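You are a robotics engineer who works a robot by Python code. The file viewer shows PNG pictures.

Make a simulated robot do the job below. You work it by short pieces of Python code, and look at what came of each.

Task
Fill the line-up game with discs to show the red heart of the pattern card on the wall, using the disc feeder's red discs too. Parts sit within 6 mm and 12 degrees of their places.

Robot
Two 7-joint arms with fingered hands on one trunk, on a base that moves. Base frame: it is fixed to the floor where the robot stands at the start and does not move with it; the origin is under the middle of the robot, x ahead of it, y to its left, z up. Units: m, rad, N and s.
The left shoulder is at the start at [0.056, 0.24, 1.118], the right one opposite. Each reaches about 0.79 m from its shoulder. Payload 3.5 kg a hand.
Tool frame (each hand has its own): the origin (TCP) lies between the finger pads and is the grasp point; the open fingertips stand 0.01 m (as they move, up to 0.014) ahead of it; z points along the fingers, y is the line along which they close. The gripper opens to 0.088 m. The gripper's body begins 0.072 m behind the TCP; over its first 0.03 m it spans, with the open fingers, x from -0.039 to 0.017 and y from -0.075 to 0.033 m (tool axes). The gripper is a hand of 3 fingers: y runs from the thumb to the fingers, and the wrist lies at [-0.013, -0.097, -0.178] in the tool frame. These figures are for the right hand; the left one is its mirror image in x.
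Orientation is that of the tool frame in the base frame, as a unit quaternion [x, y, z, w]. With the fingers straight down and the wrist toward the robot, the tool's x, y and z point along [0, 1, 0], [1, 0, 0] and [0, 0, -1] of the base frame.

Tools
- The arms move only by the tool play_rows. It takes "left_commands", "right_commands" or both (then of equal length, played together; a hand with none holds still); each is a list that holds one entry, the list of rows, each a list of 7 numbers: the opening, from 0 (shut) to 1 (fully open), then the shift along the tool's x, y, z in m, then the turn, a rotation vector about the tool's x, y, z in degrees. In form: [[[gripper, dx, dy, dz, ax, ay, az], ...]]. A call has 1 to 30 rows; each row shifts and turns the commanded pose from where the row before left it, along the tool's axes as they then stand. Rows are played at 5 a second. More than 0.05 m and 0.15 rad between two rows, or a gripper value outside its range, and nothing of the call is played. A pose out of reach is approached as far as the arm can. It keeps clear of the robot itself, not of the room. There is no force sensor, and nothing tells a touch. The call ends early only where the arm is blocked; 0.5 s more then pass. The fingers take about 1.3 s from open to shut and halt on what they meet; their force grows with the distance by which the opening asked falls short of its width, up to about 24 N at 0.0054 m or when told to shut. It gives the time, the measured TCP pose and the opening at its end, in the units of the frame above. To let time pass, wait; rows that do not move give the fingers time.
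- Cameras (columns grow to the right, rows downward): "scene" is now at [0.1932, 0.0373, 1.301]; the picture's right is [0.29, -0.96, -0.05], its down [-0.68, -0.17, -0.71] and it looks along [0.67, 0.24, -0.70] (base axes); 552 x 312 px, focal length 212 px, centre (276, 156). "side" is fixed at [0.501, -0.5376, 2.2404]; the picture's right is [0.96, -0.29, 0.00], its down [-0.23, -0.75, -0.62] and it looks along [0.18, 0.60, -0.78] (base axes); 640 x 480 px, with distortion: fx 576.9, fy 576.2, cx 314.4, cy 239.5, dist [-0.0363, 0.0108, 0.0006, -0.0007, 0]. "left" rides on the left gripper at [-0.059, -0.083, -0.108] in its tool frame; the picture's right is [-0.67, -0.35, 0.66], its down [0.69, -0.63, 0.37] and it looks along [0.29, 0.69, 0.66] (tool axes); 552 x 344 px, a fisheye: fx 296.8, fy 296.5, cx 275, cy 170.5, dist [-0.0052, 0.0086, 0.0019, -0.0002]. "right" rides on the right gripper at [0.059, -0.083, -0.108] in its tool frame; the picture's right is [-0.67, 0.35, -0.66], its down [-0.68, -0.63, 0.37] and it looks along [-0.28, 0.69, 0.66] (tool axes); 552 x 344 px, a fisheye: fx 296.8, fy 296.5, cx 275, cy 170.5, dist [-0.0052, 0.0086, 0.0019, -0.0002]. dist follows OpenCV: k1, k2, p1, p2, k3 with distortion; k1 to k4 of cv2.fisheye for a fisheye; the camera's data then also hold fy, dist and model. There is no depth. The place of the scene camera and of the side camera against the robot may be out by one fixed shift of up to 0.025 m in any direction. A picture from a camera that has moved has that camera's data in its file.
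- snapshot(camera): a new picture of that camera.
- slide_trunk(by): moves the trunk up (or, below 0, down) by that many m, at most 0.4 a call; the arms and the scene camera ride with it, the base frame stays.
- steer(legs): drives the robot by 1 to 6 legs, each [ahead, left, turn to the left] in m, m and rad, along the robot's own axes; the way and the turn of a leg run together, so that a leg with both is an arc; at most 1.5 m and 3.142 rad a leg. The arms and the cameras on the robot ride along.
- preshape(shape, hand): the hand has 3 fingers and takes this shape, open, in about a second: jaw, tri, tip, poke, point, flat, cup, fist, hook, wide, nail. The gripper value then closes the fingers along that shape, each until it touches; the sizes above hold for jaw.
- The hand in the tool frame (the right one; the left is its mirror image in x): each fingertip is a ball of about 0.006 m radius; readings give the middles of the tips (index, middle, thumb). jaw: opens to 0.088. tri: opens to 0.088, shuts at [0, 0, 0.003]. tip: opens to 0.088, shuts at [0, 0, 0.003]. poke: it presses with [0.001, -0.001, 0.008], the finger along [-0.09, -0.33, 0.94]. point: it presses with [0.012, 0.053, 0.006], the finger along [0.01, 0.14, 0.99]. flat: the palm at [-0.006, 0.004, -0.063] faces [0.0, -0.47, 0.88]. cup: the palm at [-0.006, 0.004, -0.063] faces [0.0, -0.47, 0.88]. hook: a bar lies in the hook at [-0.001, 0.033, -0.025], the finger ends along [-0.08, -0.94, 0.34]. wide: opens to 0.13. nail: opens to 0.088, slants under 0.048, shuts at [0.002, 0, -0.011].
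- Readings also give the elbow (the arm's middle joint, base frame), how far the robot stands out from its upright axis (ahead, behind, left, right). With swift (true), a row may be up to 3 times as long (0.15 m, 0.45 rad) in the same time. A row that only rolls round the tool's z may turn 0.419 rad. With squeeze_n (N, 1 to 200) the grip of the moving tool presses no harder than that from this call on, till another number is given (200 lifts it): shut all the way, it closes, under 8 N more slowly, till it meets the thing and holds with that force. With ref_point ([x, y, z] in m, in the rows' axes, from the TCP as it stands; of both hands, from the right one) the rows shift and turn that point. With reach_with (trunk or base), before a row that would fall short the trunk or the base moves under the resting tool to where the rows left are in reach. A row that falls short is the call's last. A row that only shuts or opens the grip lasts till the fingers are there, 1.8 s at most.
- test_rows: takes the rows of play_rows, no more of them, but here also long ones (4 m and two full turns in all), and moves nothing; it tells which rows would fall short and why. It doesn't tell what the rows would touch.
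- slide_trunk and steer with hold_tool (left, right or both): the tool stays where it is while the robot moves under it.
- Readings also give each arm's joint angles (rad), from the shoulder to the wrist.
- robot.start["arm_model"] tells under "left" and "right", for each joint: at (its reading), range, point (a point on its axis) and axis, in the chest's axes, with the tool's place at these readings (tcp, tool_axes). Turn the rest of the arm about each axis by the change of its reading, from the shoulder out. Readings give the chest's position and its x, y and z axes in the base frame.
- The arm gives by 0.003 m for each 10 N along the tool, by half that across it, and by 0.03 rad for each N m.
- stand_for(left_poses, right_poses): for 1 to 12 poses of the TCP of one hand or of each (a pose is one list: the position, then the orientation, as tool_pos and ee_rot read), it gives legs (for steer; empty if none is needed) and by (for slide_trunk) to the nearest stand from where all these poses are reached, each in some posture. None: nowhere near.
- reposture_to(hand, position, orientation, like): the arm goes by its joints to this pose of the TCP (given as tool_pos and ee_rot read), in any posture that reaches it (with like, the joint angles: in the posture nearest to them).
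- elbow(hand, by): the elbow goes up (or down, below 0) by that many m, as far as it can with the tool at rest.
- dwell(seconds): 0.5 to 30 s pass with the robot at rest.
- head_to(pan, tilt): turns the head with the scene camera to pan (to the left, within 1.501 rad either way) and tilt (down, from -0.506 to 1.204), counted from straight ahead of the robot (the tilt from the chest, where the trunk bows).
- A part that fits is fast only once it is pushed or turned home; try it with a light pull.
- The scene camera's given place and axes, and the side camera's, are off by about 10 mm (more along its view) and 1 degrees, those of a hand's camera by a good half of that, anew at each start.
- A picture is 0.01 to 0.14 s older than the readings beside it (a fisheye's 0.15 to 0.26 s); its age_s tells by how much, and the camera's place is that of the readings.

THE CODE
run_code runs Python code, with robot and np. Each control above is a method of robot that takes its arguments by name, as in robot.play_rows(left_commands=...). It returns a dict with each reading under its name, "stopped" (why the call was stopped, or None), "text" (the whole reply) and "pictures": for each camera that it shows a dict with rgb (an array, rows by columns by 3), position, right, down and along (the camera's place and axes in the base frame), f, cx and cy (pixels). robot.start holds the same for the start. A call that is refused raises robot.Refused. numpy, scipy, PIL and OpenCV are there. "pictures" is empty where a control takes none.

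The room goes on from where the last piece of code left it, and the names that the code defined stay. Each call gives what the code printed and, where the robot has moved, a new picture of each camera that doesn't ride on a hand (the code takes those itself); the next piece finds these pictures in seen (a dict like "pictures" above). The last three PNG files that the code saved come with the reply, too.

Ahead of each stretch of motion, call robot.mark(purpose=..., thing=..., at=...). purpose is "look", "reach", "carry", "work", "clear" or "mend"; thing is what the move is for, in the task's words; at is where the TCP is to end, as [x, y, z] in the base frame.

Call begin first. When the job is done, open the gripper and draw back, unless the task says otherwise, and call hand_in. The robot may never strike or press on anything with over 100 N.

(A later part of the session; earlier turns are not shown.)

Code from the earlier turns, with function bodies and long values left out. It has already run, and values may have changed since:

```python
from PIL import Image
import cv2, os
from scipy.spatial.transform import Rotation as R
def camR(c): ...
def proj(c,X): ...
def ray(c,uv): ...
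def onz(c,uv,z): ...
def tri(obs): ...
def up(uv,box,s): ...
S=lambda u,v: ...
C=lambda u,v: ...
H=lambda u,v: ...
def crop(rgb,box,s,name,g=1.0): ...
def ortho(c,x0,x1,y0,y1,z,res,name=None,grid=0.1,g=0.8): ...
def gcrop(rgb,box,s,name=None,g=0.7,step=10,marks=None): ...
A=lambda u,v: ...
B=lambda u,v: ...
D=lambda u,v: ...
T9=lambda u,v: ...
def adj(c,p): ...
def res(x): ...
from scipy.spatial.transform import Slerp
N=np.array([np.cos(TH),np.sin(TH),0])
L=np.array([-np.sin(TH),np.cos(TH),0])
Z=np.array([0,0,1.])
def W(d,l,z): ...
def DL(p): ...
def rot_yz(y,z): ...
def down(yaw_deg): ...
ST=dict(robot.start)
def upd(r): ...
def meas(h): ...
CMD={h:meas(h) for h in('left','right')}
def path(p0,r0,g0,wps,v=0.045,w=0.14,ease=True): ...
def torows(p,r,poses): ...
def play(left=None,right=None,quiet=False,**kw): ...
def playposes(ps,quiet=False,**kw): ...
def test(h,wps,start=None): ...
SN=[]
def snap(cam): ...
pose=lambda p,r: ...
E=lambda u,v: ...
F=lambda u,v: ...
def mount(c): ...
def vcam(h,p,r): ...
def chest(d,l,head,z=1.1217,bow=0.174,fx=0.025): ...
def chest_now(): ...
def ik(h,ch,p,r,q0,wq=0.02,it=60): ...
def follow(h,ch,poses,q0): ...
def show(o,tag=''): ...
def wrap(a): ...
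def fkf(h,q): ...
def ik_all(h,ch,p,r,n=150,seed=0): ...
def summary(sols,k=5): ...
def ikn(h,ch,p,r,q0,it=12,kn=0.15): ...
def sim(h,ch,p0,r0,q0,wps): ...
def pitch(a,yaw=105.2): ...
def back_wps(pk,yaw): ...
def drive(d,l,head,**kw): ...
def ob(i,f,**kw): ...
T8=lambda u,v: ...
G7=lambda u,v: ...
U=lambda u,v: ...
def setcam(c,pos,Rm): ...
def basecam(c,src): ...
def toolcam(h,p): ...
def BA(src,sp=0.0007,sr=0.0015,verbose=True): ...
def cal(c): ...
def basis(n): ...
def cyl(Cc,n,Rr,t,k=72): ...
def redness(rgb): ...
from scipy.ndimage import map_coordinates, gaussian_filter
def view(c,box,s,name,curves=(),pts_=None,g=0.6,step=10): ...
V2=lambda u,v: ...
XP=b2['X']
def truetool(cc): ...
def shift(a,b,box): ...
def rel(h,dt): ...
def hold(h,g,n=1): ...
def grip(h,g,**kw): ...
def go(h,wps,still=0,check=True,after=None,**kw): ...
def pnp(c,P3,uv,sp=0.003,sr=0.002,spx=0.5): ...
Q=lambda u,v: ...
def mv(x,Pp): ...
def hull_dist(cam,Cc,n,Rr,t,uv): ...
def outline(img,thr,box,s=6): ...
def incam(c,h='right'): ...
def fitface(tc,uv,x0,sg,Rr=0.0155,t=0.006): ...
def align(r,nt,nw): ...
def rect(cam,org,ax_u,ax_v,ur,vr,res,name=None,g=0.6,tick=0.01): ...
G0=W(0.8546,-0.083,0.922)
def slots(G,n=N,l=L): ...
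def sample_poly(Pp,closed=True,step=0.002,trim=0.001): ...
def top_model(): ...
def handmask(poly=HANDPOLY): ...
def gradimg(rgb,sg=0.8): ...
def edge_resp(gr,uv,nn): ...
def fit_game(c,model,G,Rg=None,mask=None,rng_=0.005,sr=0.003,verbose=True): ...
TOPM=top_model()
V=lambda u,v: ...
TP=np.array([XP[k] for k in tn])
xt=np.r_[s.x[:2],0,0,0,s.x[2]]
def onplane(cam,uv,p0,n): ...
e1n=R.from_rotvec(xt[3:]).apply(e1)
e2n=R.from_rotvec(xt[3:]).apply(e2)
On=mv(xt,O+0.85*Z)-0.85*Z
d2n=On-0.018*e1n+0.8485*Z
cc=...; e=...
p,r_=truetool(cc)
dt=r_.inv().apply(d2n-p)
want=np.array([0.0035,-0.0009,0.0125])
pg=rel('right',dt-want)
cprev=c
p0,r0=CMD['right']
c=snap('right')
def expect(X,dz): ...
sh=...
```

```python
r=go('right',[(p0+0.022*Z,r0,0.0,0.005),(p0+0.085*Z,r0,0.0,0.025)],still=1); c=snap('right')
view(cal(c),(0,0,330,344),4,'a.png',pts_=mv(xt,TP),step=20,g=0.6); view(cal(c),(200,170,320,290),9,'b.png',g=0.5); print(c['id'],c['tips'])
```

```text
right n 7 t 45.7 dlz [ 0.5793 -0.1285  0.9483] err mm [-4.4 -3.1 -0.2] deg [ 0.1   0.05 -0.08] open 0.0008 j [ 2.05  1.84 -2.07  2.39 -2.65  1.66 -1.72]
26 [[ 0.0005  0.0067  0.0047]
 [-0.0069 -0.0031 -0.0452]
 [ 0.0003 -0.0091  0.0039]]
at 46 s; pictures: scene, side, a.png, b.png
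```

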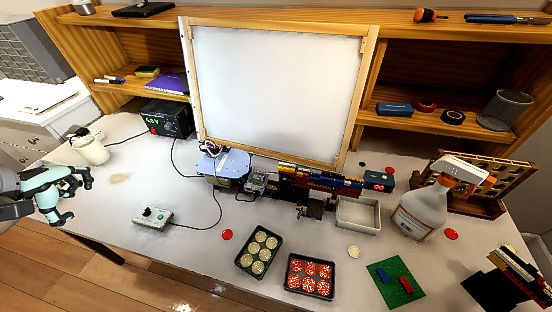

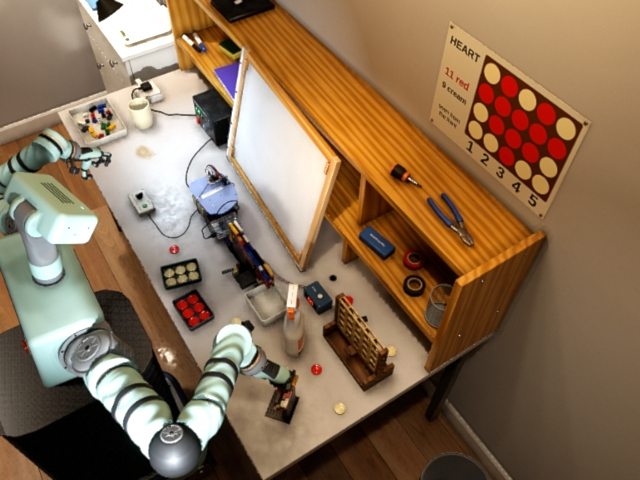

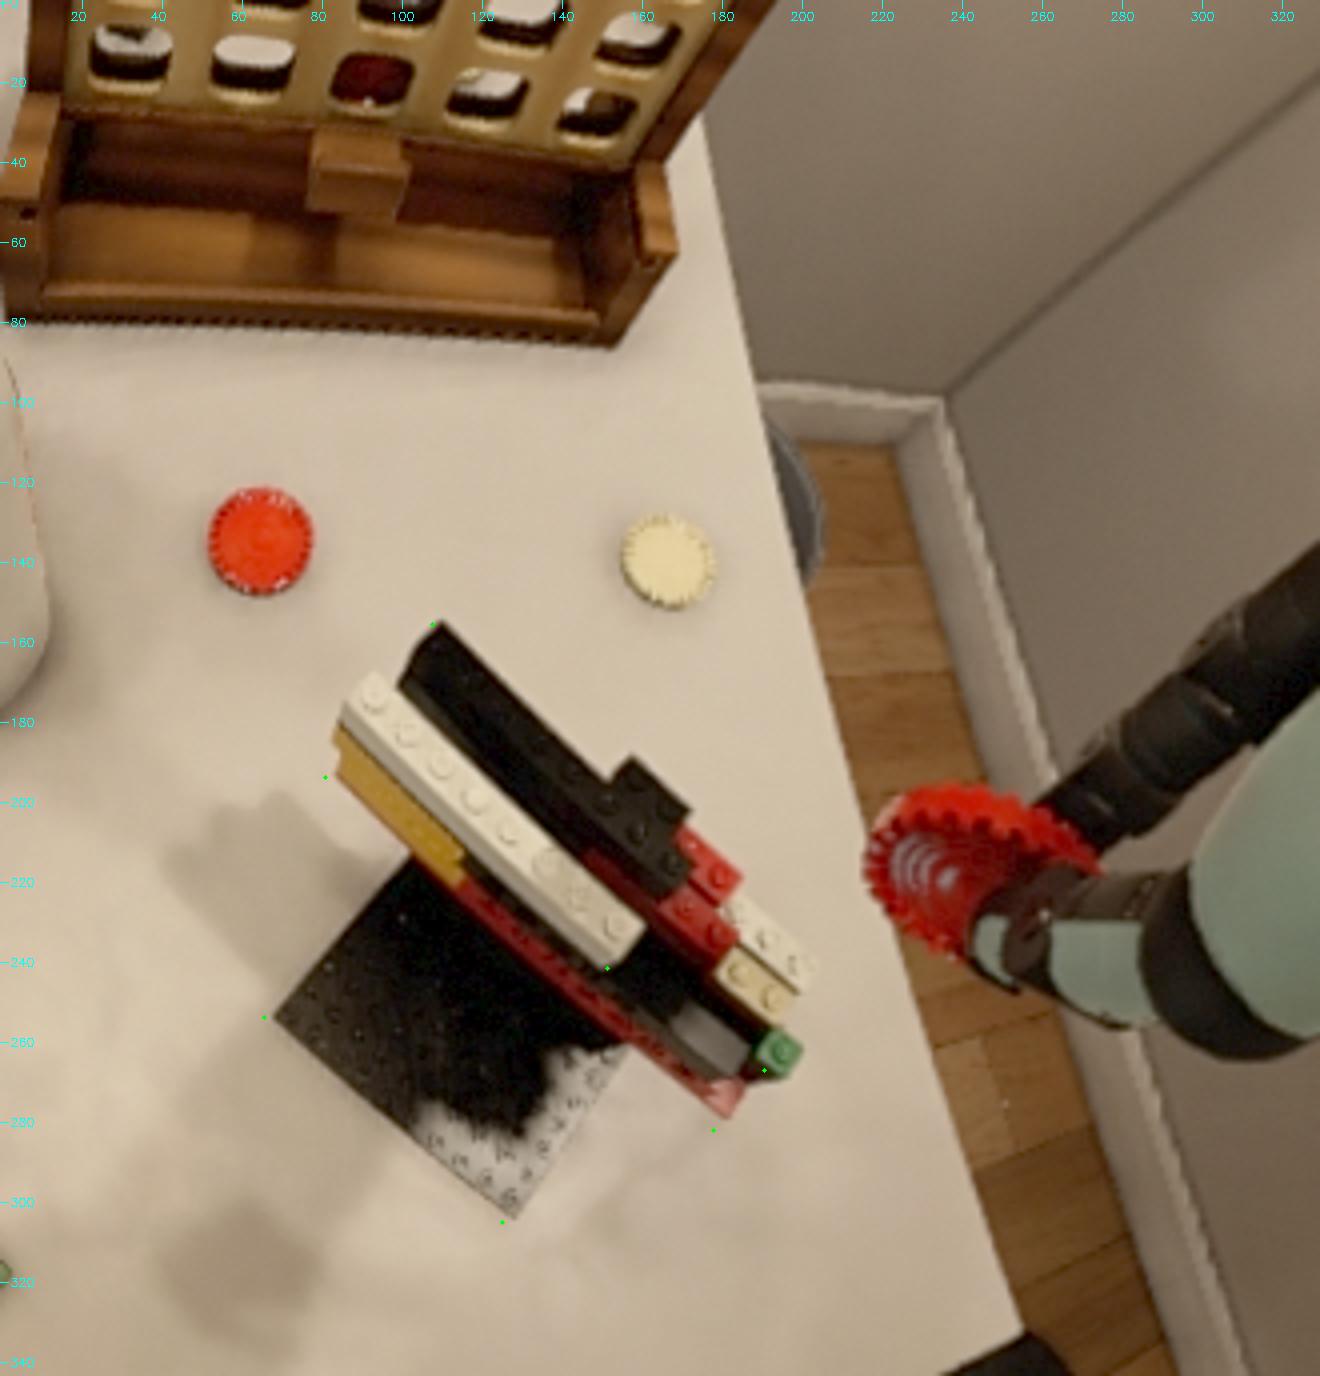

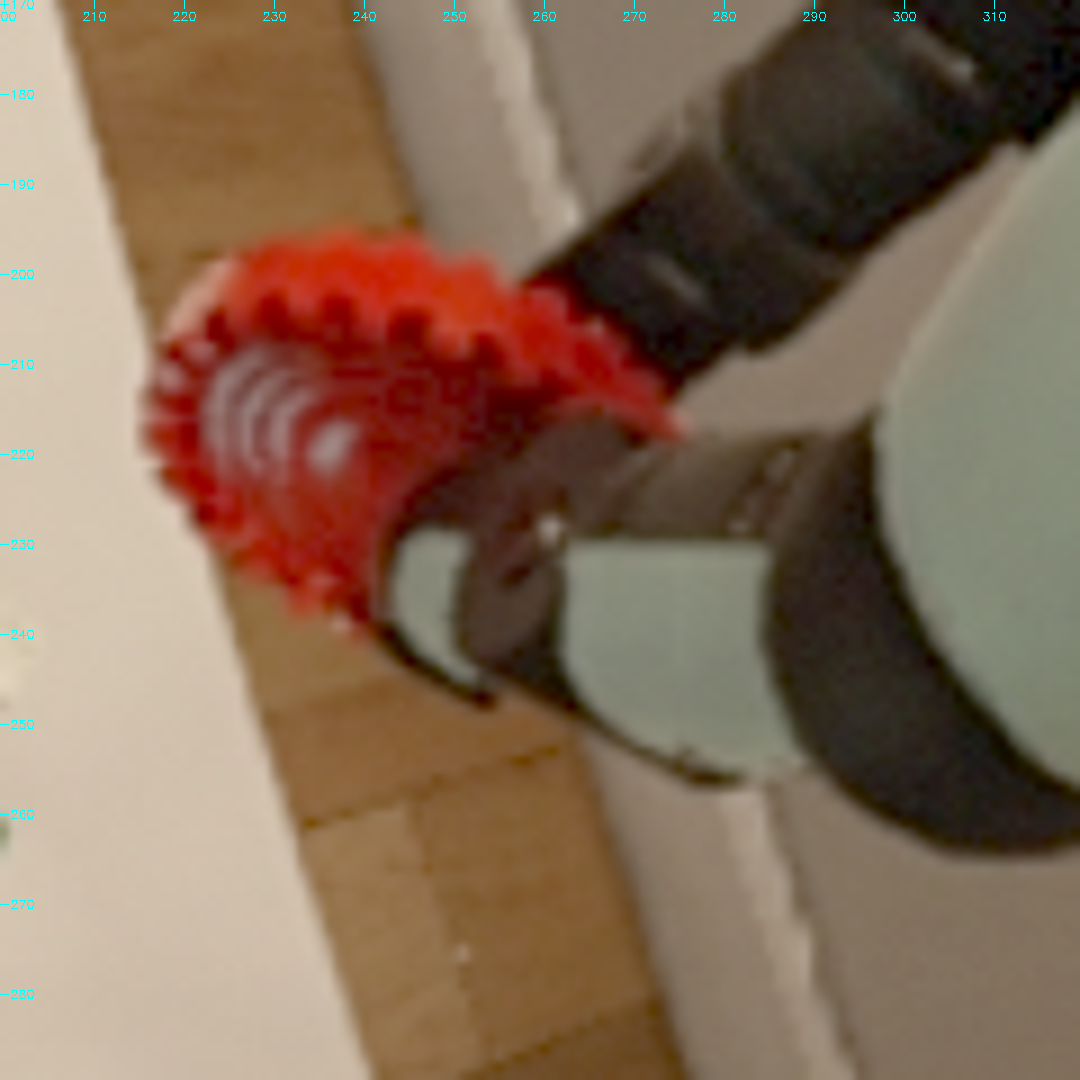

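```python
tc=incam(c)
man=np.array([up(p,(200,170),9) for p in[(690,430),(650,372),(600,322),(545,283),(490,258),(410,235),(340,230),(270,238),(225,262),(175,320),(145,385),(141,430),(160,480),(200,535),(250,580),(300,612),(355,637)]])
for Rr in(0.015,0.0155):
    x,n,e=fitface(tc,man,np.array([0.003,-0.0012,0.012,0.0,0.03]),np.array([.003,.0007,.003,.1,.1]),Rr); print(x,e.std().round(2))
DC=x[:3]; DN=n
view(tc,(200,170,320,290),7,'b.png',cyl(DC,DN,0.0155,0.006),c['tips'],g=0.5)
RG=align(R.from_rotvec(np.radians(10)*N)*down(15.2),DN,N); print(DL(RG.apply([0,0,1])))
BIAS=-0.004*N-0.001*L
tg=G0+Z*(0.0155+0.008)-RG.apply(DC)-BIAS
mid=Slerp([0,1],R.concatenate([CMD['right'][1],RG]))(0.5)
r=go('right',[(W(0.70,-0.115,0.995),mid,0.0),(tg+0.02*Z-0.01*N,RG,0.0,0.04),(tg,RG,0.0,0.015)],still=2)
c=snap('right'); Gf,Rf,cc=fit_game(c,TOPM,G0); dw=c['tp']+c['tr'].apply(DC); dg=Rf.inv().apply(dw-Gf); print('disc in game frame',dg*1000,Rf.inv().apply(c['tr'].apply(DN)),c['tips'])
view(cc,(170,160,340,300),8,'a.png',list(cyl(dw,c['tr'].apply(DN),0.0155,0.006)),pts_=Gf+Rf.apply(TOPM[0]),g=0.6)
```

```text
[ 0.0047 -0.0021  0.0092  0.0855  0.1083] 0.33
[ 0.0039 -0.0015  0.0102  0.0676  0.0824] 0.19
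[ 0.0819  0.1703 -0.982 ]
right n 11 t 47.9 dlz [ 0.8553 -0.0901  0.9551] err mm [-3.7 -2.4  0.1] deg [ 0.14 -0.    0.18] open 0.0008 j [ 1.76  1.26 -1.81  1.26 -1.53  0.64 -2.79]
game fit: off mm [1.7 0.3 0.3] rot deg [ 0.04 -0.   -0.07] n 280 rms 0.29
disc in game frame [-1.4093 -1.6213 23.3272] [ 1.     -0.0015 -0.003 ] [[ 0.0005  0.0067  0.0047]
 [-0.0069 -0.0031 -0.0452]
 [ 0.0003 -0.0091  0.0039]]
at 48 s; pictures: scene, side, b.png, a.png
```

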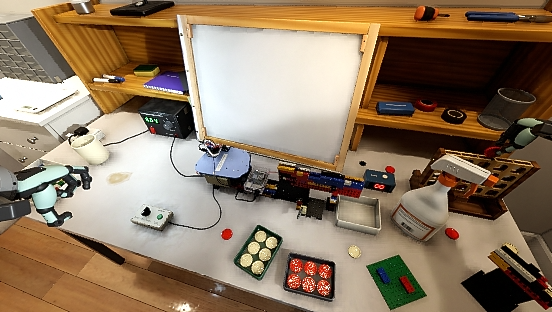

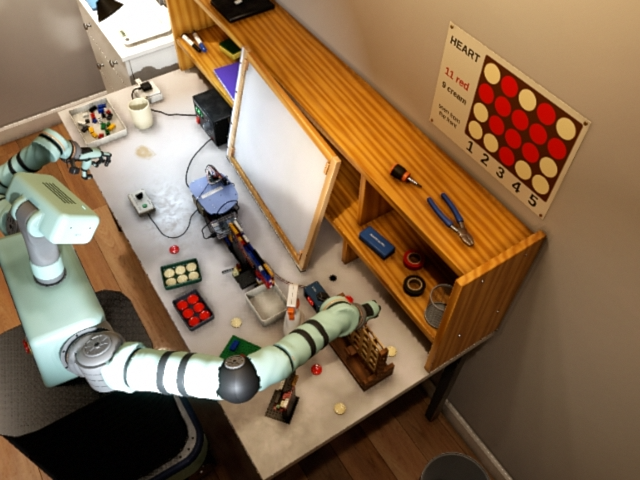

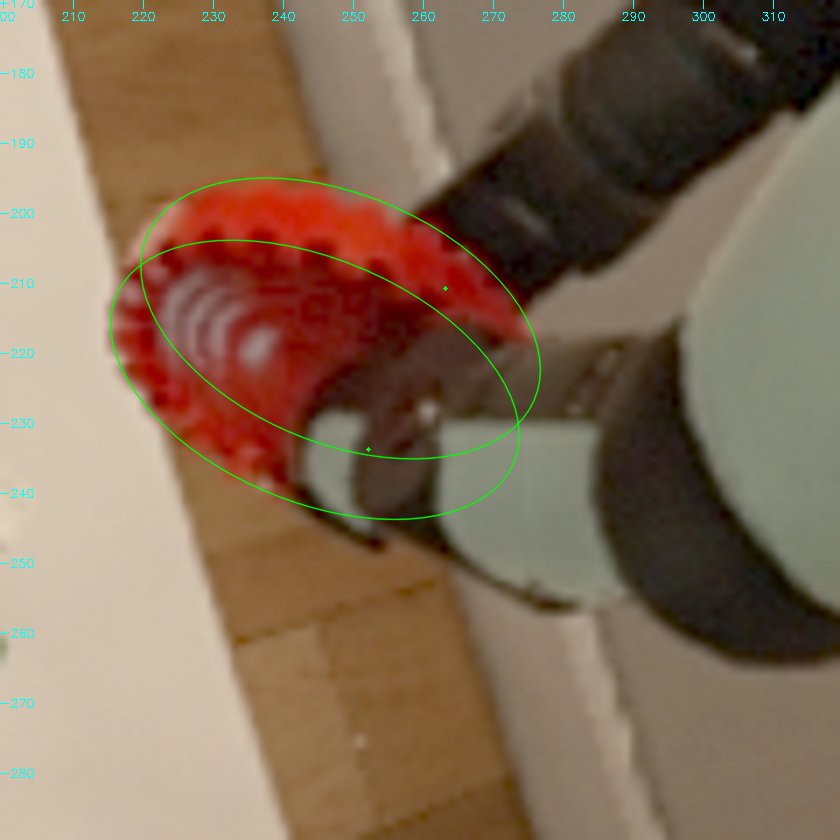

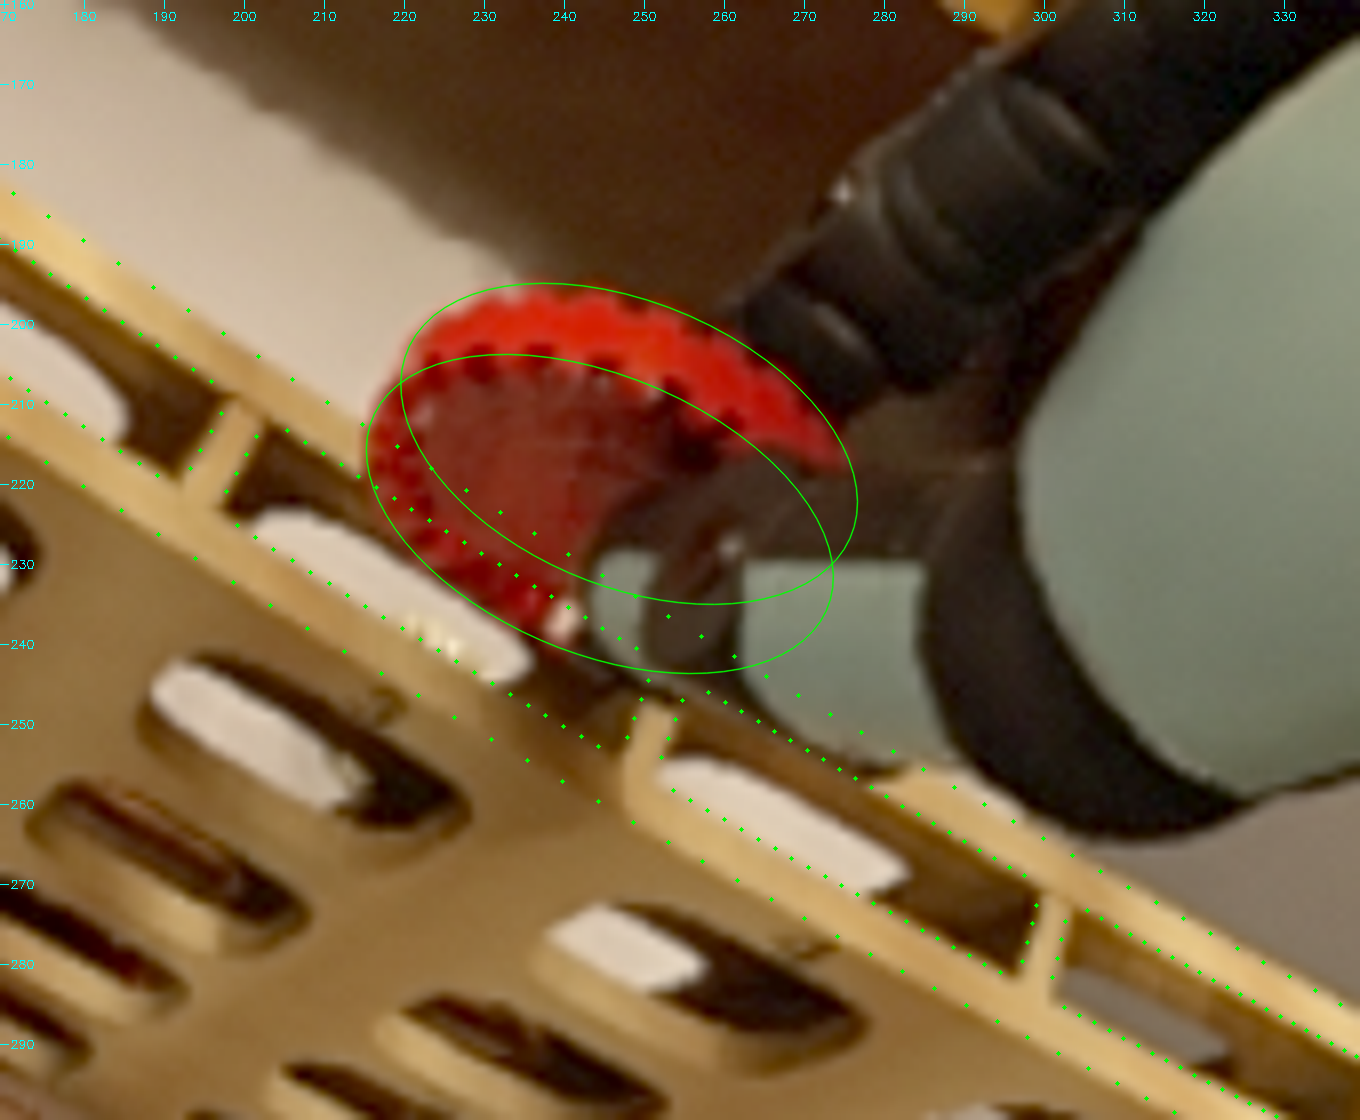

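```python
p0,r0=CMD['right']; sh=-dg[0]*N-dg[1]*L+0.0003*N
r=go('right',[(p0+sh-0.005*Z,r0,0.0,0.004),(p0+sh-(dg[2]-0.0065)*Z,r0,0.0,0.005)],still=2)
c=snap('right'); Gf,Rf,cc=fit_game(c,TOPM,G0); dw=c['tp']+c['tr'].apply(DC); dg=Rf.inv().apply(dw-Gf); print('disc in game frame',dg*1000,c['tips'])
view(cc,(170,160,340,300),6,'a.png',list(cyl(dw,c['tr'].apply(DN),0.0155,0.006)),g=0.6)
```

```text
right n 6 t 49.6 dlz [ 0.8572 -0.0882  0.9371] err mm [-3.5 -2.1 -1. ] deg [ 0.14 -0.    0.18] open 0.0001 j [ 1.72  1.24 -1.81  1.25 -1.54  0.61 -2.77]
game fit: off mm [1.4 0.2 0.1] rot deg [ 0.04 -0.   -0.12] n 239 rms 0.32
disc in game frame [0.7788 0.3282 5.5156] [[ 0.      0.0033  0.0027]
 [-0.0069 -0.0031 -0.0452]
 [ 0.0008 -0.0068  0.0017]]
at 50 s; pictures: scene, side, a.png
```

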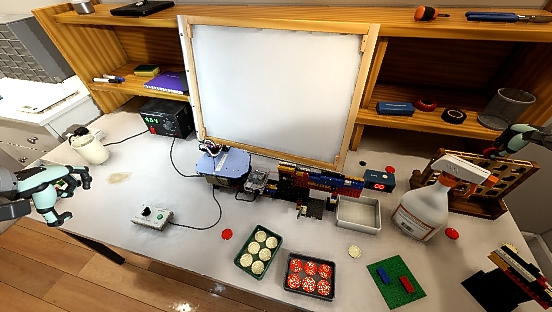

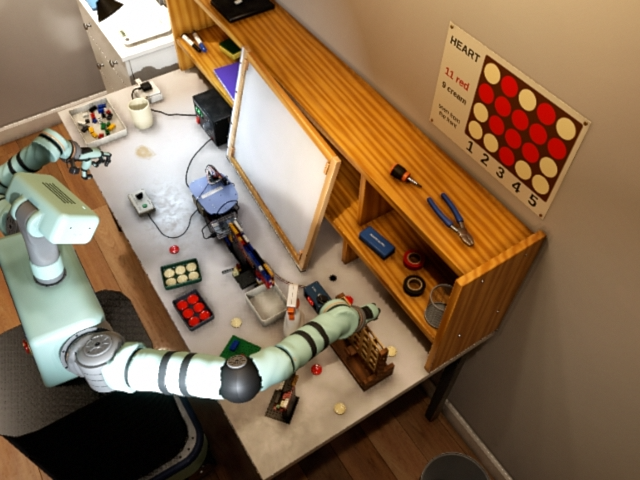

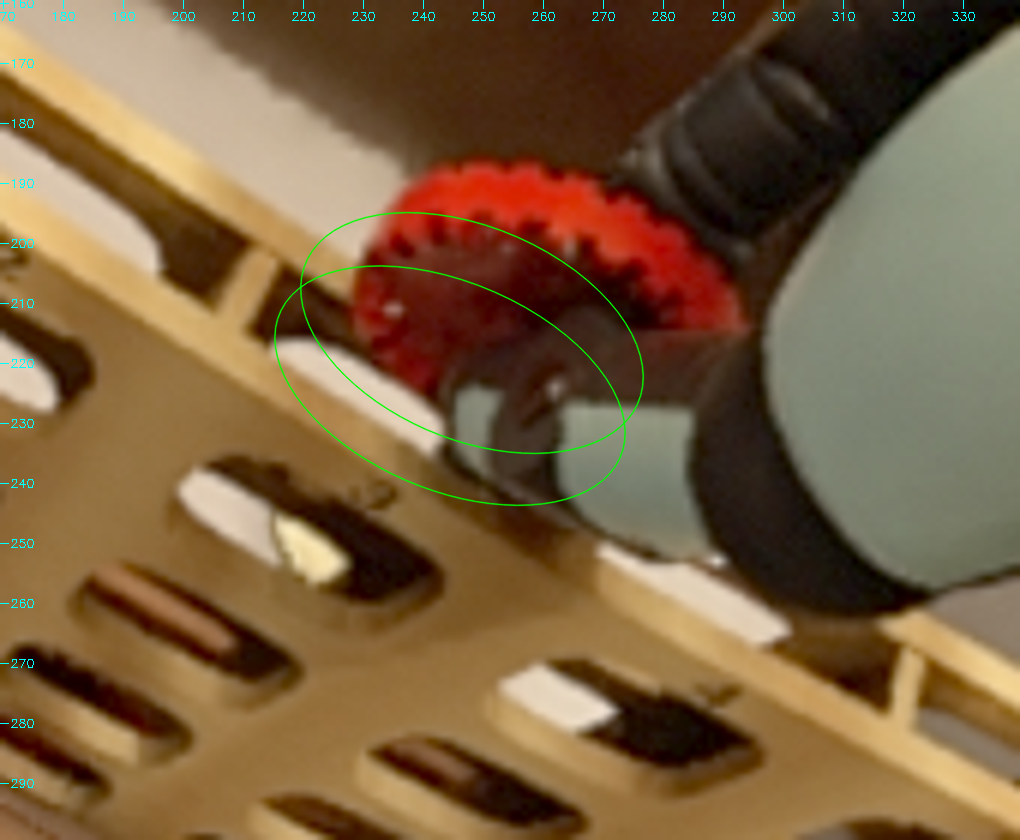

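```python
cS=c
view(cal(c),(200,160,320,270),10,'b.png',g=0.5)
c=snap('right'); print(c['tips'],ST['right_opening'])
```

```text
[[ 0.      0.0033  0.0027]
 [-0.0069 -0.0031 -0.0452]
 [ 0.0008 -0.0068  0.0017]] 0.0001
at 50 s; pictures: b.png
```

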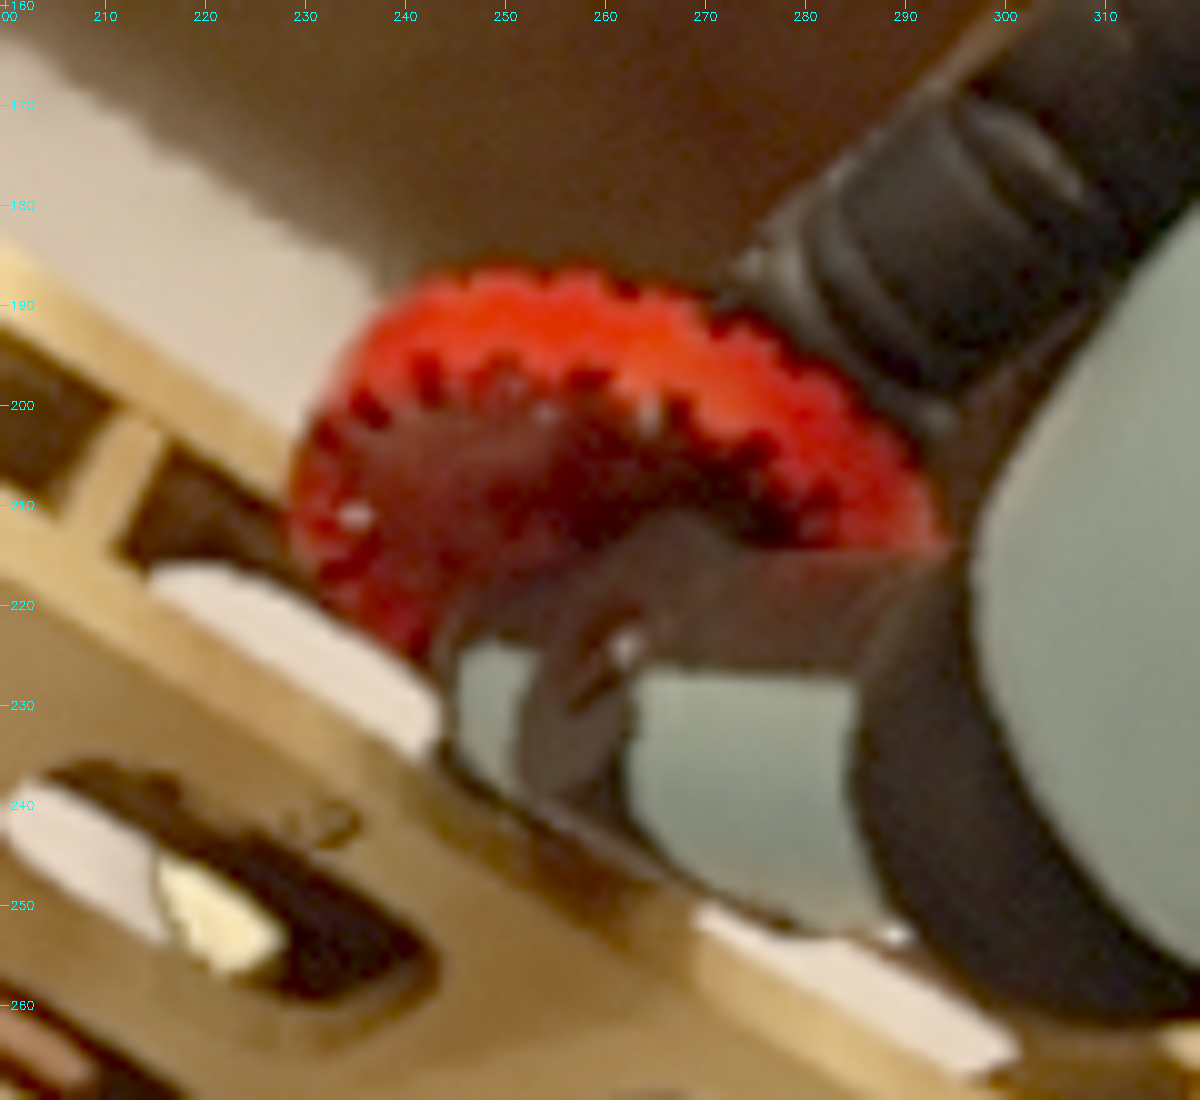

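```python
tc=incam(c)
man2=np.array([up(p,(200,160),10) for p in[(948,540),(930,480),(890,420),(830,372),(760,322),(680,288),(590,268),(510,265),(440,275),(390,300),(340,365),(298,440),(286,500),(292,550),(320,595),(360,635),(405,675)]])
for t_ in(0.006,0.007):
  for Rr in(0.0155,0.016):
    x,n,e=fitface(tc,man2,np.array([0.003,-0.0015,0.001,0.0,0.03]),np.array([.005,.004,.005,.15,.15]),Rr,t_)
    dw=cS['tp']+cS['tr'].apply(x[:3]); nw=Rf.inv().apply(cS['tr'].apply(n)); dg=Rf.inv().apply(dw-Gf)
    print(Rr,t_,x,e.std().round(2),'game',dg*1000,nw,'bottom x',(dg[0]+Rr*nw[2])*1000)
    x1,n1,e=fitface(tc,man,np.array([0.003,-0.0012,0.012,0.0,0.03]),np.array([.005,.004,.005,.15,.15]),Rr,t_); print('   before',x1,e.std().round(2))
x,n,e=fitface(tc,man2,np.array([0.003,-0.0015,0.001,0.0,0.03]),np.array([.005,.004,.005,.15,.15]),0.0155,0.0065)
view(tc,(200,160,320,270),10,'b.png',cyl(x[:3],n,0.0155,0.0065),c['tips'],g=0.5)
s2=snap('scene'); gcrop(s2['rgb'],(460,115,530,185),14,'a.png',0.6)
s3=snap('side'); gcrop(s3['rgb'],(330,280,400,350),14,'c.png',0.6)
```

```text
0.0155 0.006 [ 0.0046 -0.0021 -0.0035  0.0768  0.043 ] 0.23 game [-0.9142 -1.2571 19.1167] [0.9993 0.0017 0.0371] bottom x -0.33870666457464654
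   before [ 0.0042 -0.0021  0.0093  0.0657  0.0727] 0.16
0.016 0.006 [ 0.0032  0.0001 -0.0006  0.0702  0.0451] 0.25 game [ 1.4241 -2.3226 16.1852] [ 0.9994 -0.0044  0.034 ] bottom x 1.9672792138724828
   before [ 0.0029 -0.0001  0.0123  0.0627  0.0722] 0.15
0.0155 0.007 [ 0.0043 -0.0015 -0.0027  0.0893  0.0116] 0.21 game [-0.2022 -1.5465 18.26  ] [0.9975 0.0086 0.0701] bottom x 0.8844803633136902
   before [ 0.0039 -0.0017  0.01    0.0694  0.0381] 0.23
0.016 0.007 [0.0029 0.0008 0.0002 0.0836 0.0151] 0.19 game [ 2.1456 -2.6097 15.324 ] [0.9978 0.0037 0.0657] bottom x 3.1973221225621407
   before [0.0026 0.0004 0.0129 0.0695 0.039 ] 0.21
at 50 s; pictures: b.png, a.png, c.png
```

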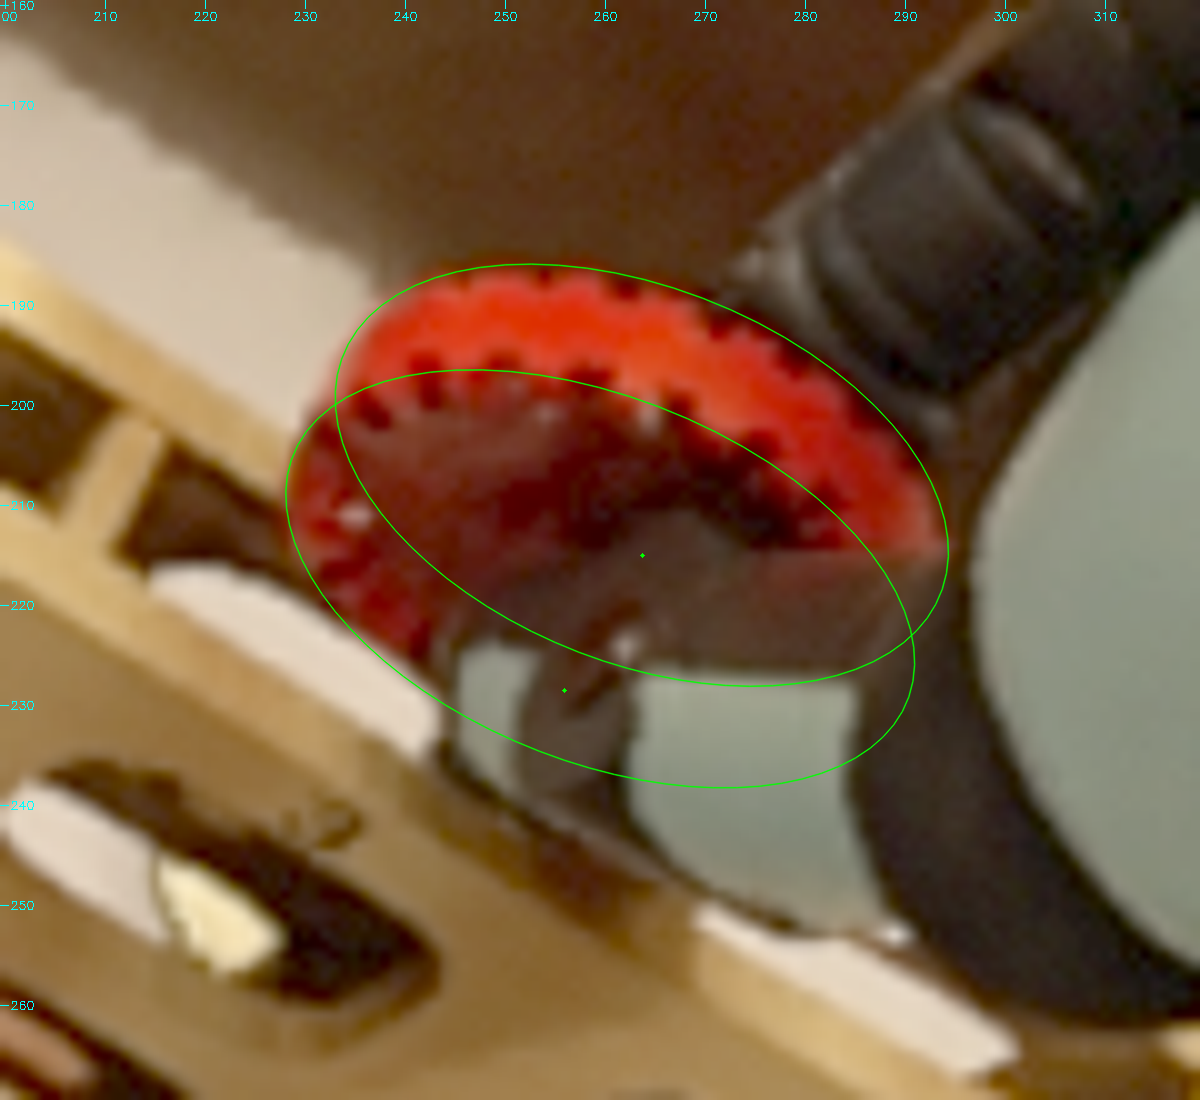

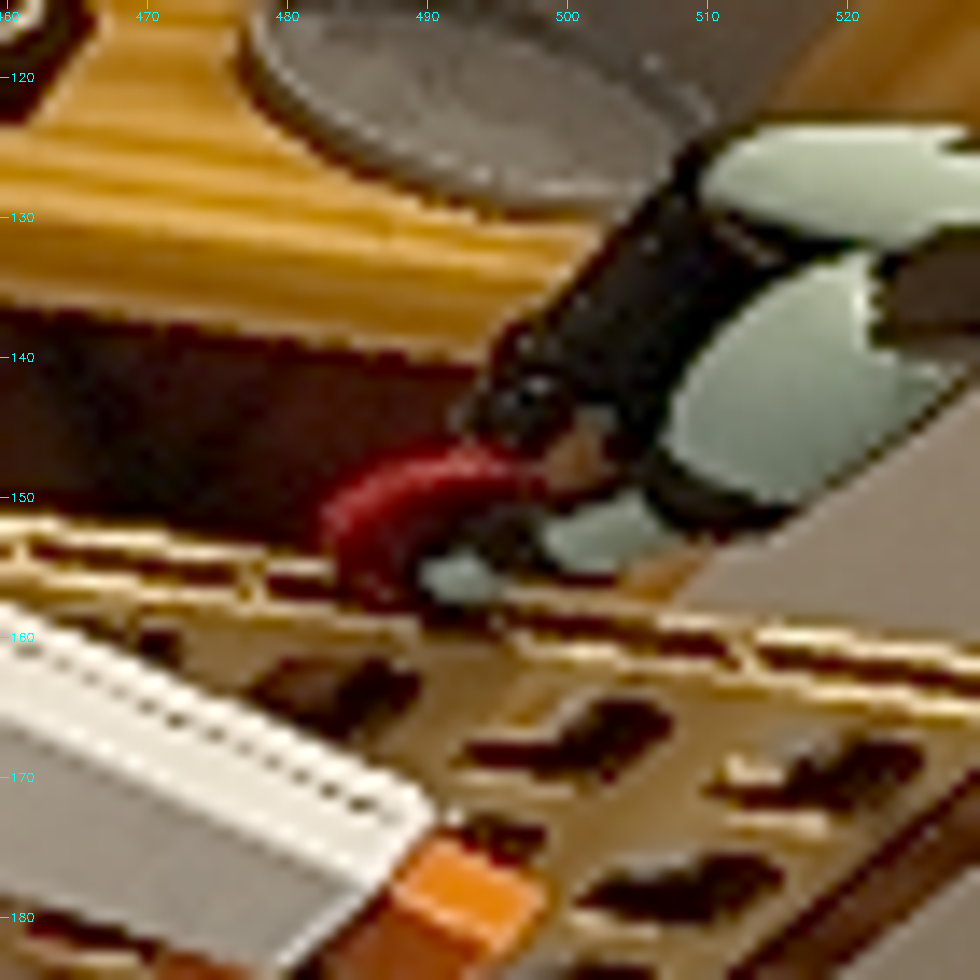

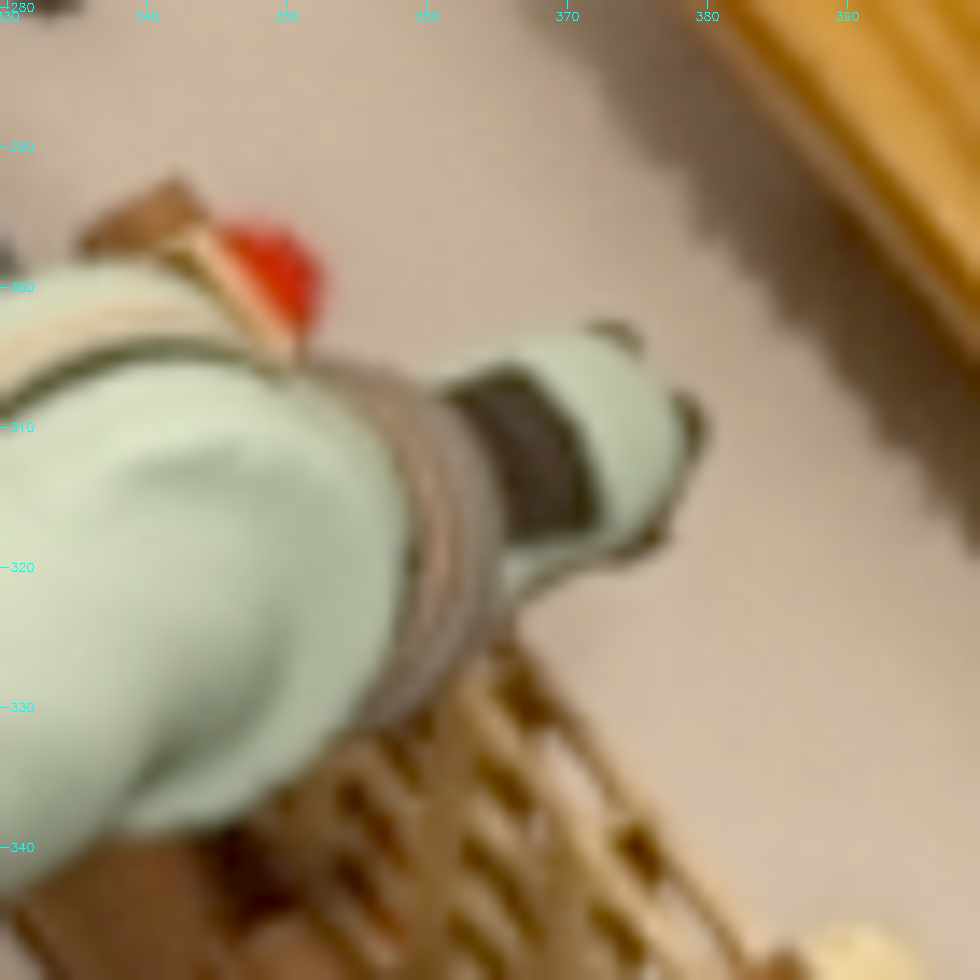

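```python
RD=0.016; TD=0.0065
robot.mark(purpose='mend',thing="disc feeder's second red disc",at=(CMD['right'][0]-0.002*N-0.005*Z).tolist())
p0,r0=CMD['right']
r=go('right',[(p0+0.002*Z,r0,0.0,0.002),(p0+0.002*Z-0.0024*N+0.0022*L,r0,0.0,0.002)],still=2)
c=snap('right'); Gf,Rf,cc=fit_game(c,TOPM,G0); print(c['tips'], 'disc shift in picture',shift(cS,c,(232,184,292,216)))
x,n,e=fitface(tc,man2,np.array([0.003,-0.0015,0.001,0.0,0.03]),np.array([.005,.004,.005,.15,.15]),RD,TD); DC,DN=x[:3],n
dw=c['tp']+c['tr'].apply(DC); dg=Rf.inv().apply(dw-Gf); nw=Rf.inv().apply(c['tr'].apply(DN)); print('disc in game frame',dg*1000,nw)
view(cc,(190,160,320,270),9,'a.png',list(cyl(dw,c['tr'].apply(DN),RD,TD)),pts_=Gf+Rf.apply(TOPM[0]),g=0.5)
```

```text
right n 5 t 50.7 dlz [ 0.8556 -0.0859  0.94  ] err mm [-2.7 -2.  -0.1] deg [ 0.14 -0.    0.18] open 0.0 j [ 1.74  1.24 -1.82  1.26 -1.56  0.61 -2.74]
game fit: off mm [ 2.2 -0.2  0.3] rot deg [ 0.05 -0.   -0.13] n 232 rms 0.3
[[ 0.      0.0033  0.0027]
 [-0.0069 -0.0031 -0.0452]
 [ 0.0008 -0.0068  0.0017]] disc shift in picture [ 0.8362 -2.9463]
disc in game frame [-0.6019  0.1808 18.4263] [ 0.9988 -0.0001  0.0494]
at 51 s; pictures: scene, side, a.png
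```

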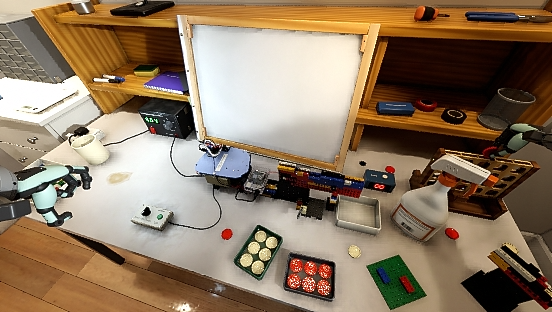

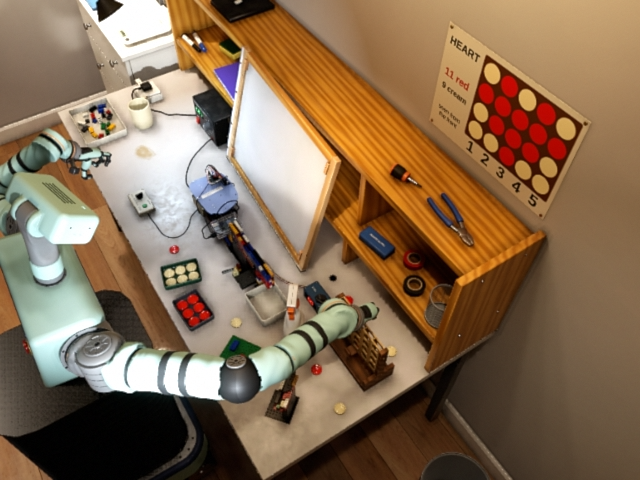

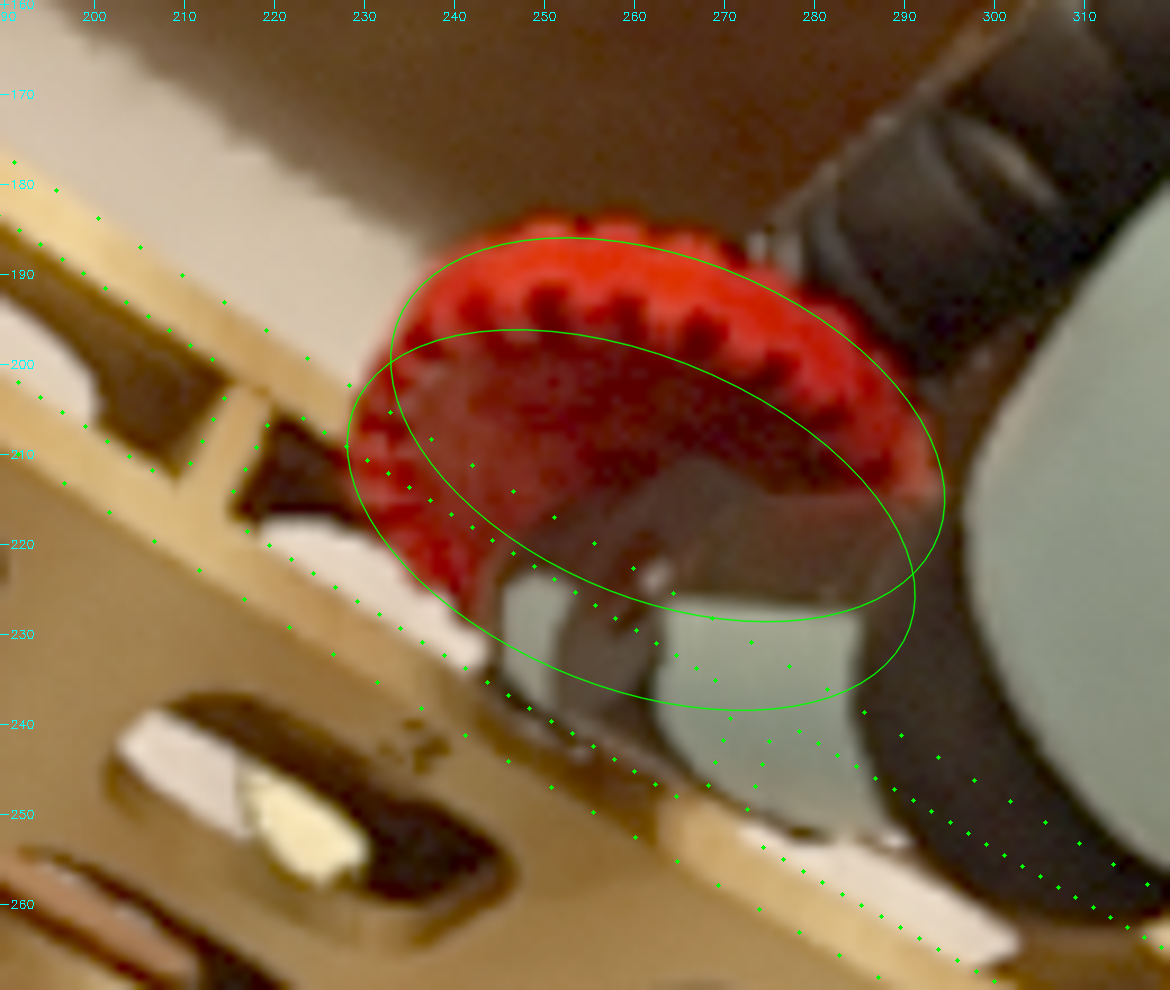

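```python
def sil(cam,Cc,n,Rr,t,k=60):
    """silhouette samples (by support direction) and their outward normals in the picture"""
    a,b=cyl(Cc,n,Rr,t,180); pp=proj(cam,np.vstack([a,b])).astype(np.float32); hl=cv2.convexHull(pp)[:,0].astype(float)
    hl=np.vstack([hl,hl[:1]]); s=np.r_[0,np.cumsum(np.linalg.norm(np.diff(hl,axis=0),axis=1))]; q=np.linspace(0,s[-1],k,endpoint=False)
    f=lambda q:np.stack([np.interp(q%s[-1],s,hl[:,0]),np.interp(q%s[-1],s,hl[:,1])],1)
    uv=f(q); tg=f(q+1)-f(q-1); nn=np.stack([tg[:,1],-tg[:,0]],1); nn/=np.linalg.norm(nn,axis=1,keepdims=True)
    nn*=np.sign(((uv-uv.mean(0))*nn).sum(1))[:,None]; return uv,nn
def colour_img(rgb,col):
    f=np.sqrt(rgb.astype(np.float32)/255.)
    return (f[...,0]-f[...,1])*1.5 if col=='red' else (f[...,0]+f[...,1]-1.5*f[...,2])*1.5
def disc_edges(c,cam,Cc,n,col,w,excl,Rr=None,t=None,k=70):
    uv,nn=sil(cam,Cc,n,Rr or RD,t or TD,k); im=gaussian_filter(colour_img(c['rgb'],col),0.7); s=np.arange(-w,w+.01,0.125)
    Pp=uv[:,None]+s[None,:,None]*nn[:,None]; g=lambda Pp:map_coordinates(im,[Pp[...,1],Pp[...,0]],order=3,mode='nearest')
    rsp=g(Pp-0.75*nn[:,None])-g(Pp+0.75*nn[:,None]); kk=rsp.argmax(1); ok=(kk>0)&(kk<len(s)-1)&(rsp.max(1)>0.05); pt=uv+s[kk][:,None]*nn
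    for poly in excl: ok&=np.array([cv2.pointPolygonTest(np.array(poly,np.float32),(float(a),float(b)),False)<0 for a,b in pt])
    return pt[ok]
THUMB=[(243,222),(255,213),(266,207),(276,212),(300,212),(300,270),(238,270),(238,230)]
x=np.r_[DC,DN[0],DN[2]]; tc=incam(c)
for w in(4,2.5,2):
    uv=disc_edges(c,tc,x[:3],[x[3],1,x[4]],'red',w,[THUMB]); x,n,e=fitface(tc,uv,np.array([0.003,0.0,0.0,0.05,0.03]),np.array([.004,.002,.004,.15,.15]),RD,TD)
print(x,len(uv),e.std()); DC,DN=x[:3],n
dw=c['tp']+c['tr'].apply(DC); dg=Rf.inv().apply(dw-Gf); nw=Rf.inv().apply(c['tr'].apply(DN)); print('disc in game frame',dg*1000,nw,'bottom x',(dg[0]+RD*nw[2])*1000)
print('tips',Rf.inv().apply(c['tp']+c['tr'].apply(c['tips'])-Gf)*1000)
im=view(tc,(190,160,320,270),9,None,list(cyl(DC,DN,RD,TD)),g=0.5)
for p in uv: cv2.circle(im,tuple(((p-[190,160]+.5)*9).astype(int)),3,(0,128,255),-1)
Image.fromarray(im).save('a.png')
for s,ex in[(SN[17],[(238,222),(255,215),(266,215),(300,217),(300,270),(238,270)]),(SN[26],[(238,222),(255,215),(266,212),(300,215),(300,270),(238,270)]),(cS,THUMB)]:
    x={17:np.array([-0.004,0,0.0135,0.06,0]),26:np.array([0.003,0,0.0125,0.06,0.06])}.get(s['id'],np.array([0.003,0,0,0.07,0.03])); x0=x.copy(); t_=incam(s)
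    for w in(3,2): uv=disc_edges(s,t_,x[:3],[x[3],1,x[4]],'red',w,[ex]); x,n,e=fitface(t_,uv,x0,np.array([.005,.004,.005,.15,.15]),RD,TD)
    print(s['id'],x,len(uv),e.std().round(2))
```

```text
[0.0025 0.002  0.001  0.0028 0.1064] 40 0.5642694391866353
disc in game frame [ 0.9938 -0.2771 17.2185] [ 0.9975 -0.0597 -0.0377] bottom x 0.3907962793448517
tips [[  2.2637  -2.5486  15.2298]
 [ -8.3602 -16.9423  60.6493]
 [ -7.8057  -1.1163  15.6847]]
17 [-0.0061  0.0033  0.0172  0.0872 -0.0119] 34 0.57
26 [ 0.0023 -0.0004  0.011   0.1053  0.0341] 41 0.76
28 [0.0009 0.0051 0.0054 0.1052 0.0684] 43 0.61
at 51 s; pictures: a.png
```

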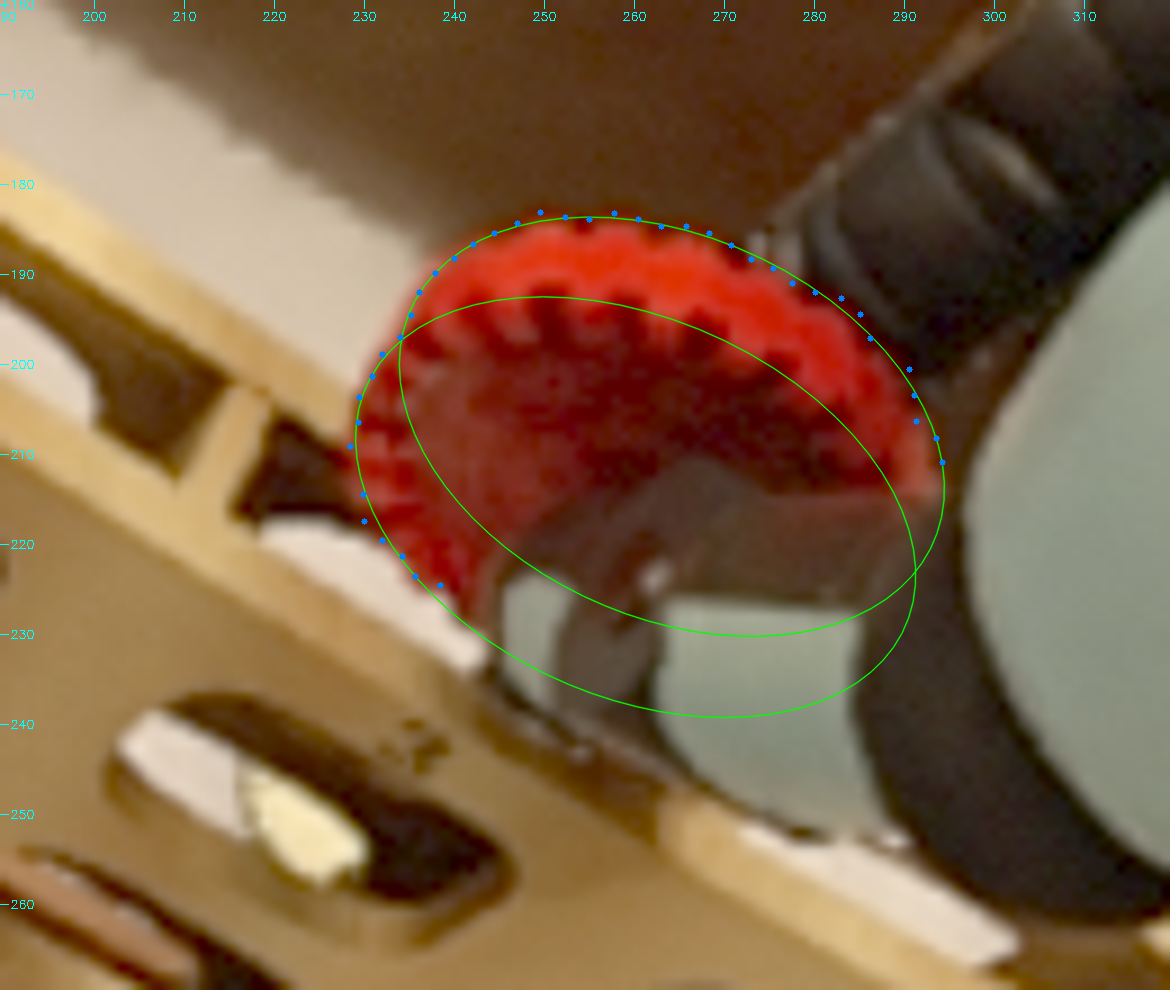

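```python
cprev=c; p0,r0=CMD['right']
r=go('right',[(p0-0.007*Z-0.0003*N,r0,0.0,0.0025)],still=2)
c=snap('right'); Gf,Rf,cc=fit_game(c,TOPM,G0); print(c['tips'], 'disc shift in picture',shift(cprev,c,(240,182,292,212)))
dw=c['tp']+c['tr'].apply(DC); dg=Rf.inv().apply(dw-Gf); print('disc in game frame',dg*1000)
view(cc,(190,160,320,270),9,'a.png',list(cyl(dw,c['tr'].apply(DN),RD,TD)),g=0.5)
```

```text
right n 5 t 51.8 dlz [ 0.8537 -0.0842  0.9337] err mm [-4.3 -0.3  0.6] deg [ 0.14 -0.    0.18] open 0.0 j [ 1.72  1.24 -1.82  1.27 -1.57  0.59 -2.73]
game fit: off mm [0.9 1.5 0.5] rot deg [ 0.08 -0.   -0.11] n 221 rms 0.32
[[ 0.      0.0033  0.0027]
 [-0.0069 -0.0031 -0.0452]
 [ 0.0008 -0.0068  0.0017]] disc shift in picture [-0.8589  0.8858]
disc in game frame [ 0.3957 -0.154  10.7362]
at 52 s; pictures: scene, side, a.png
```

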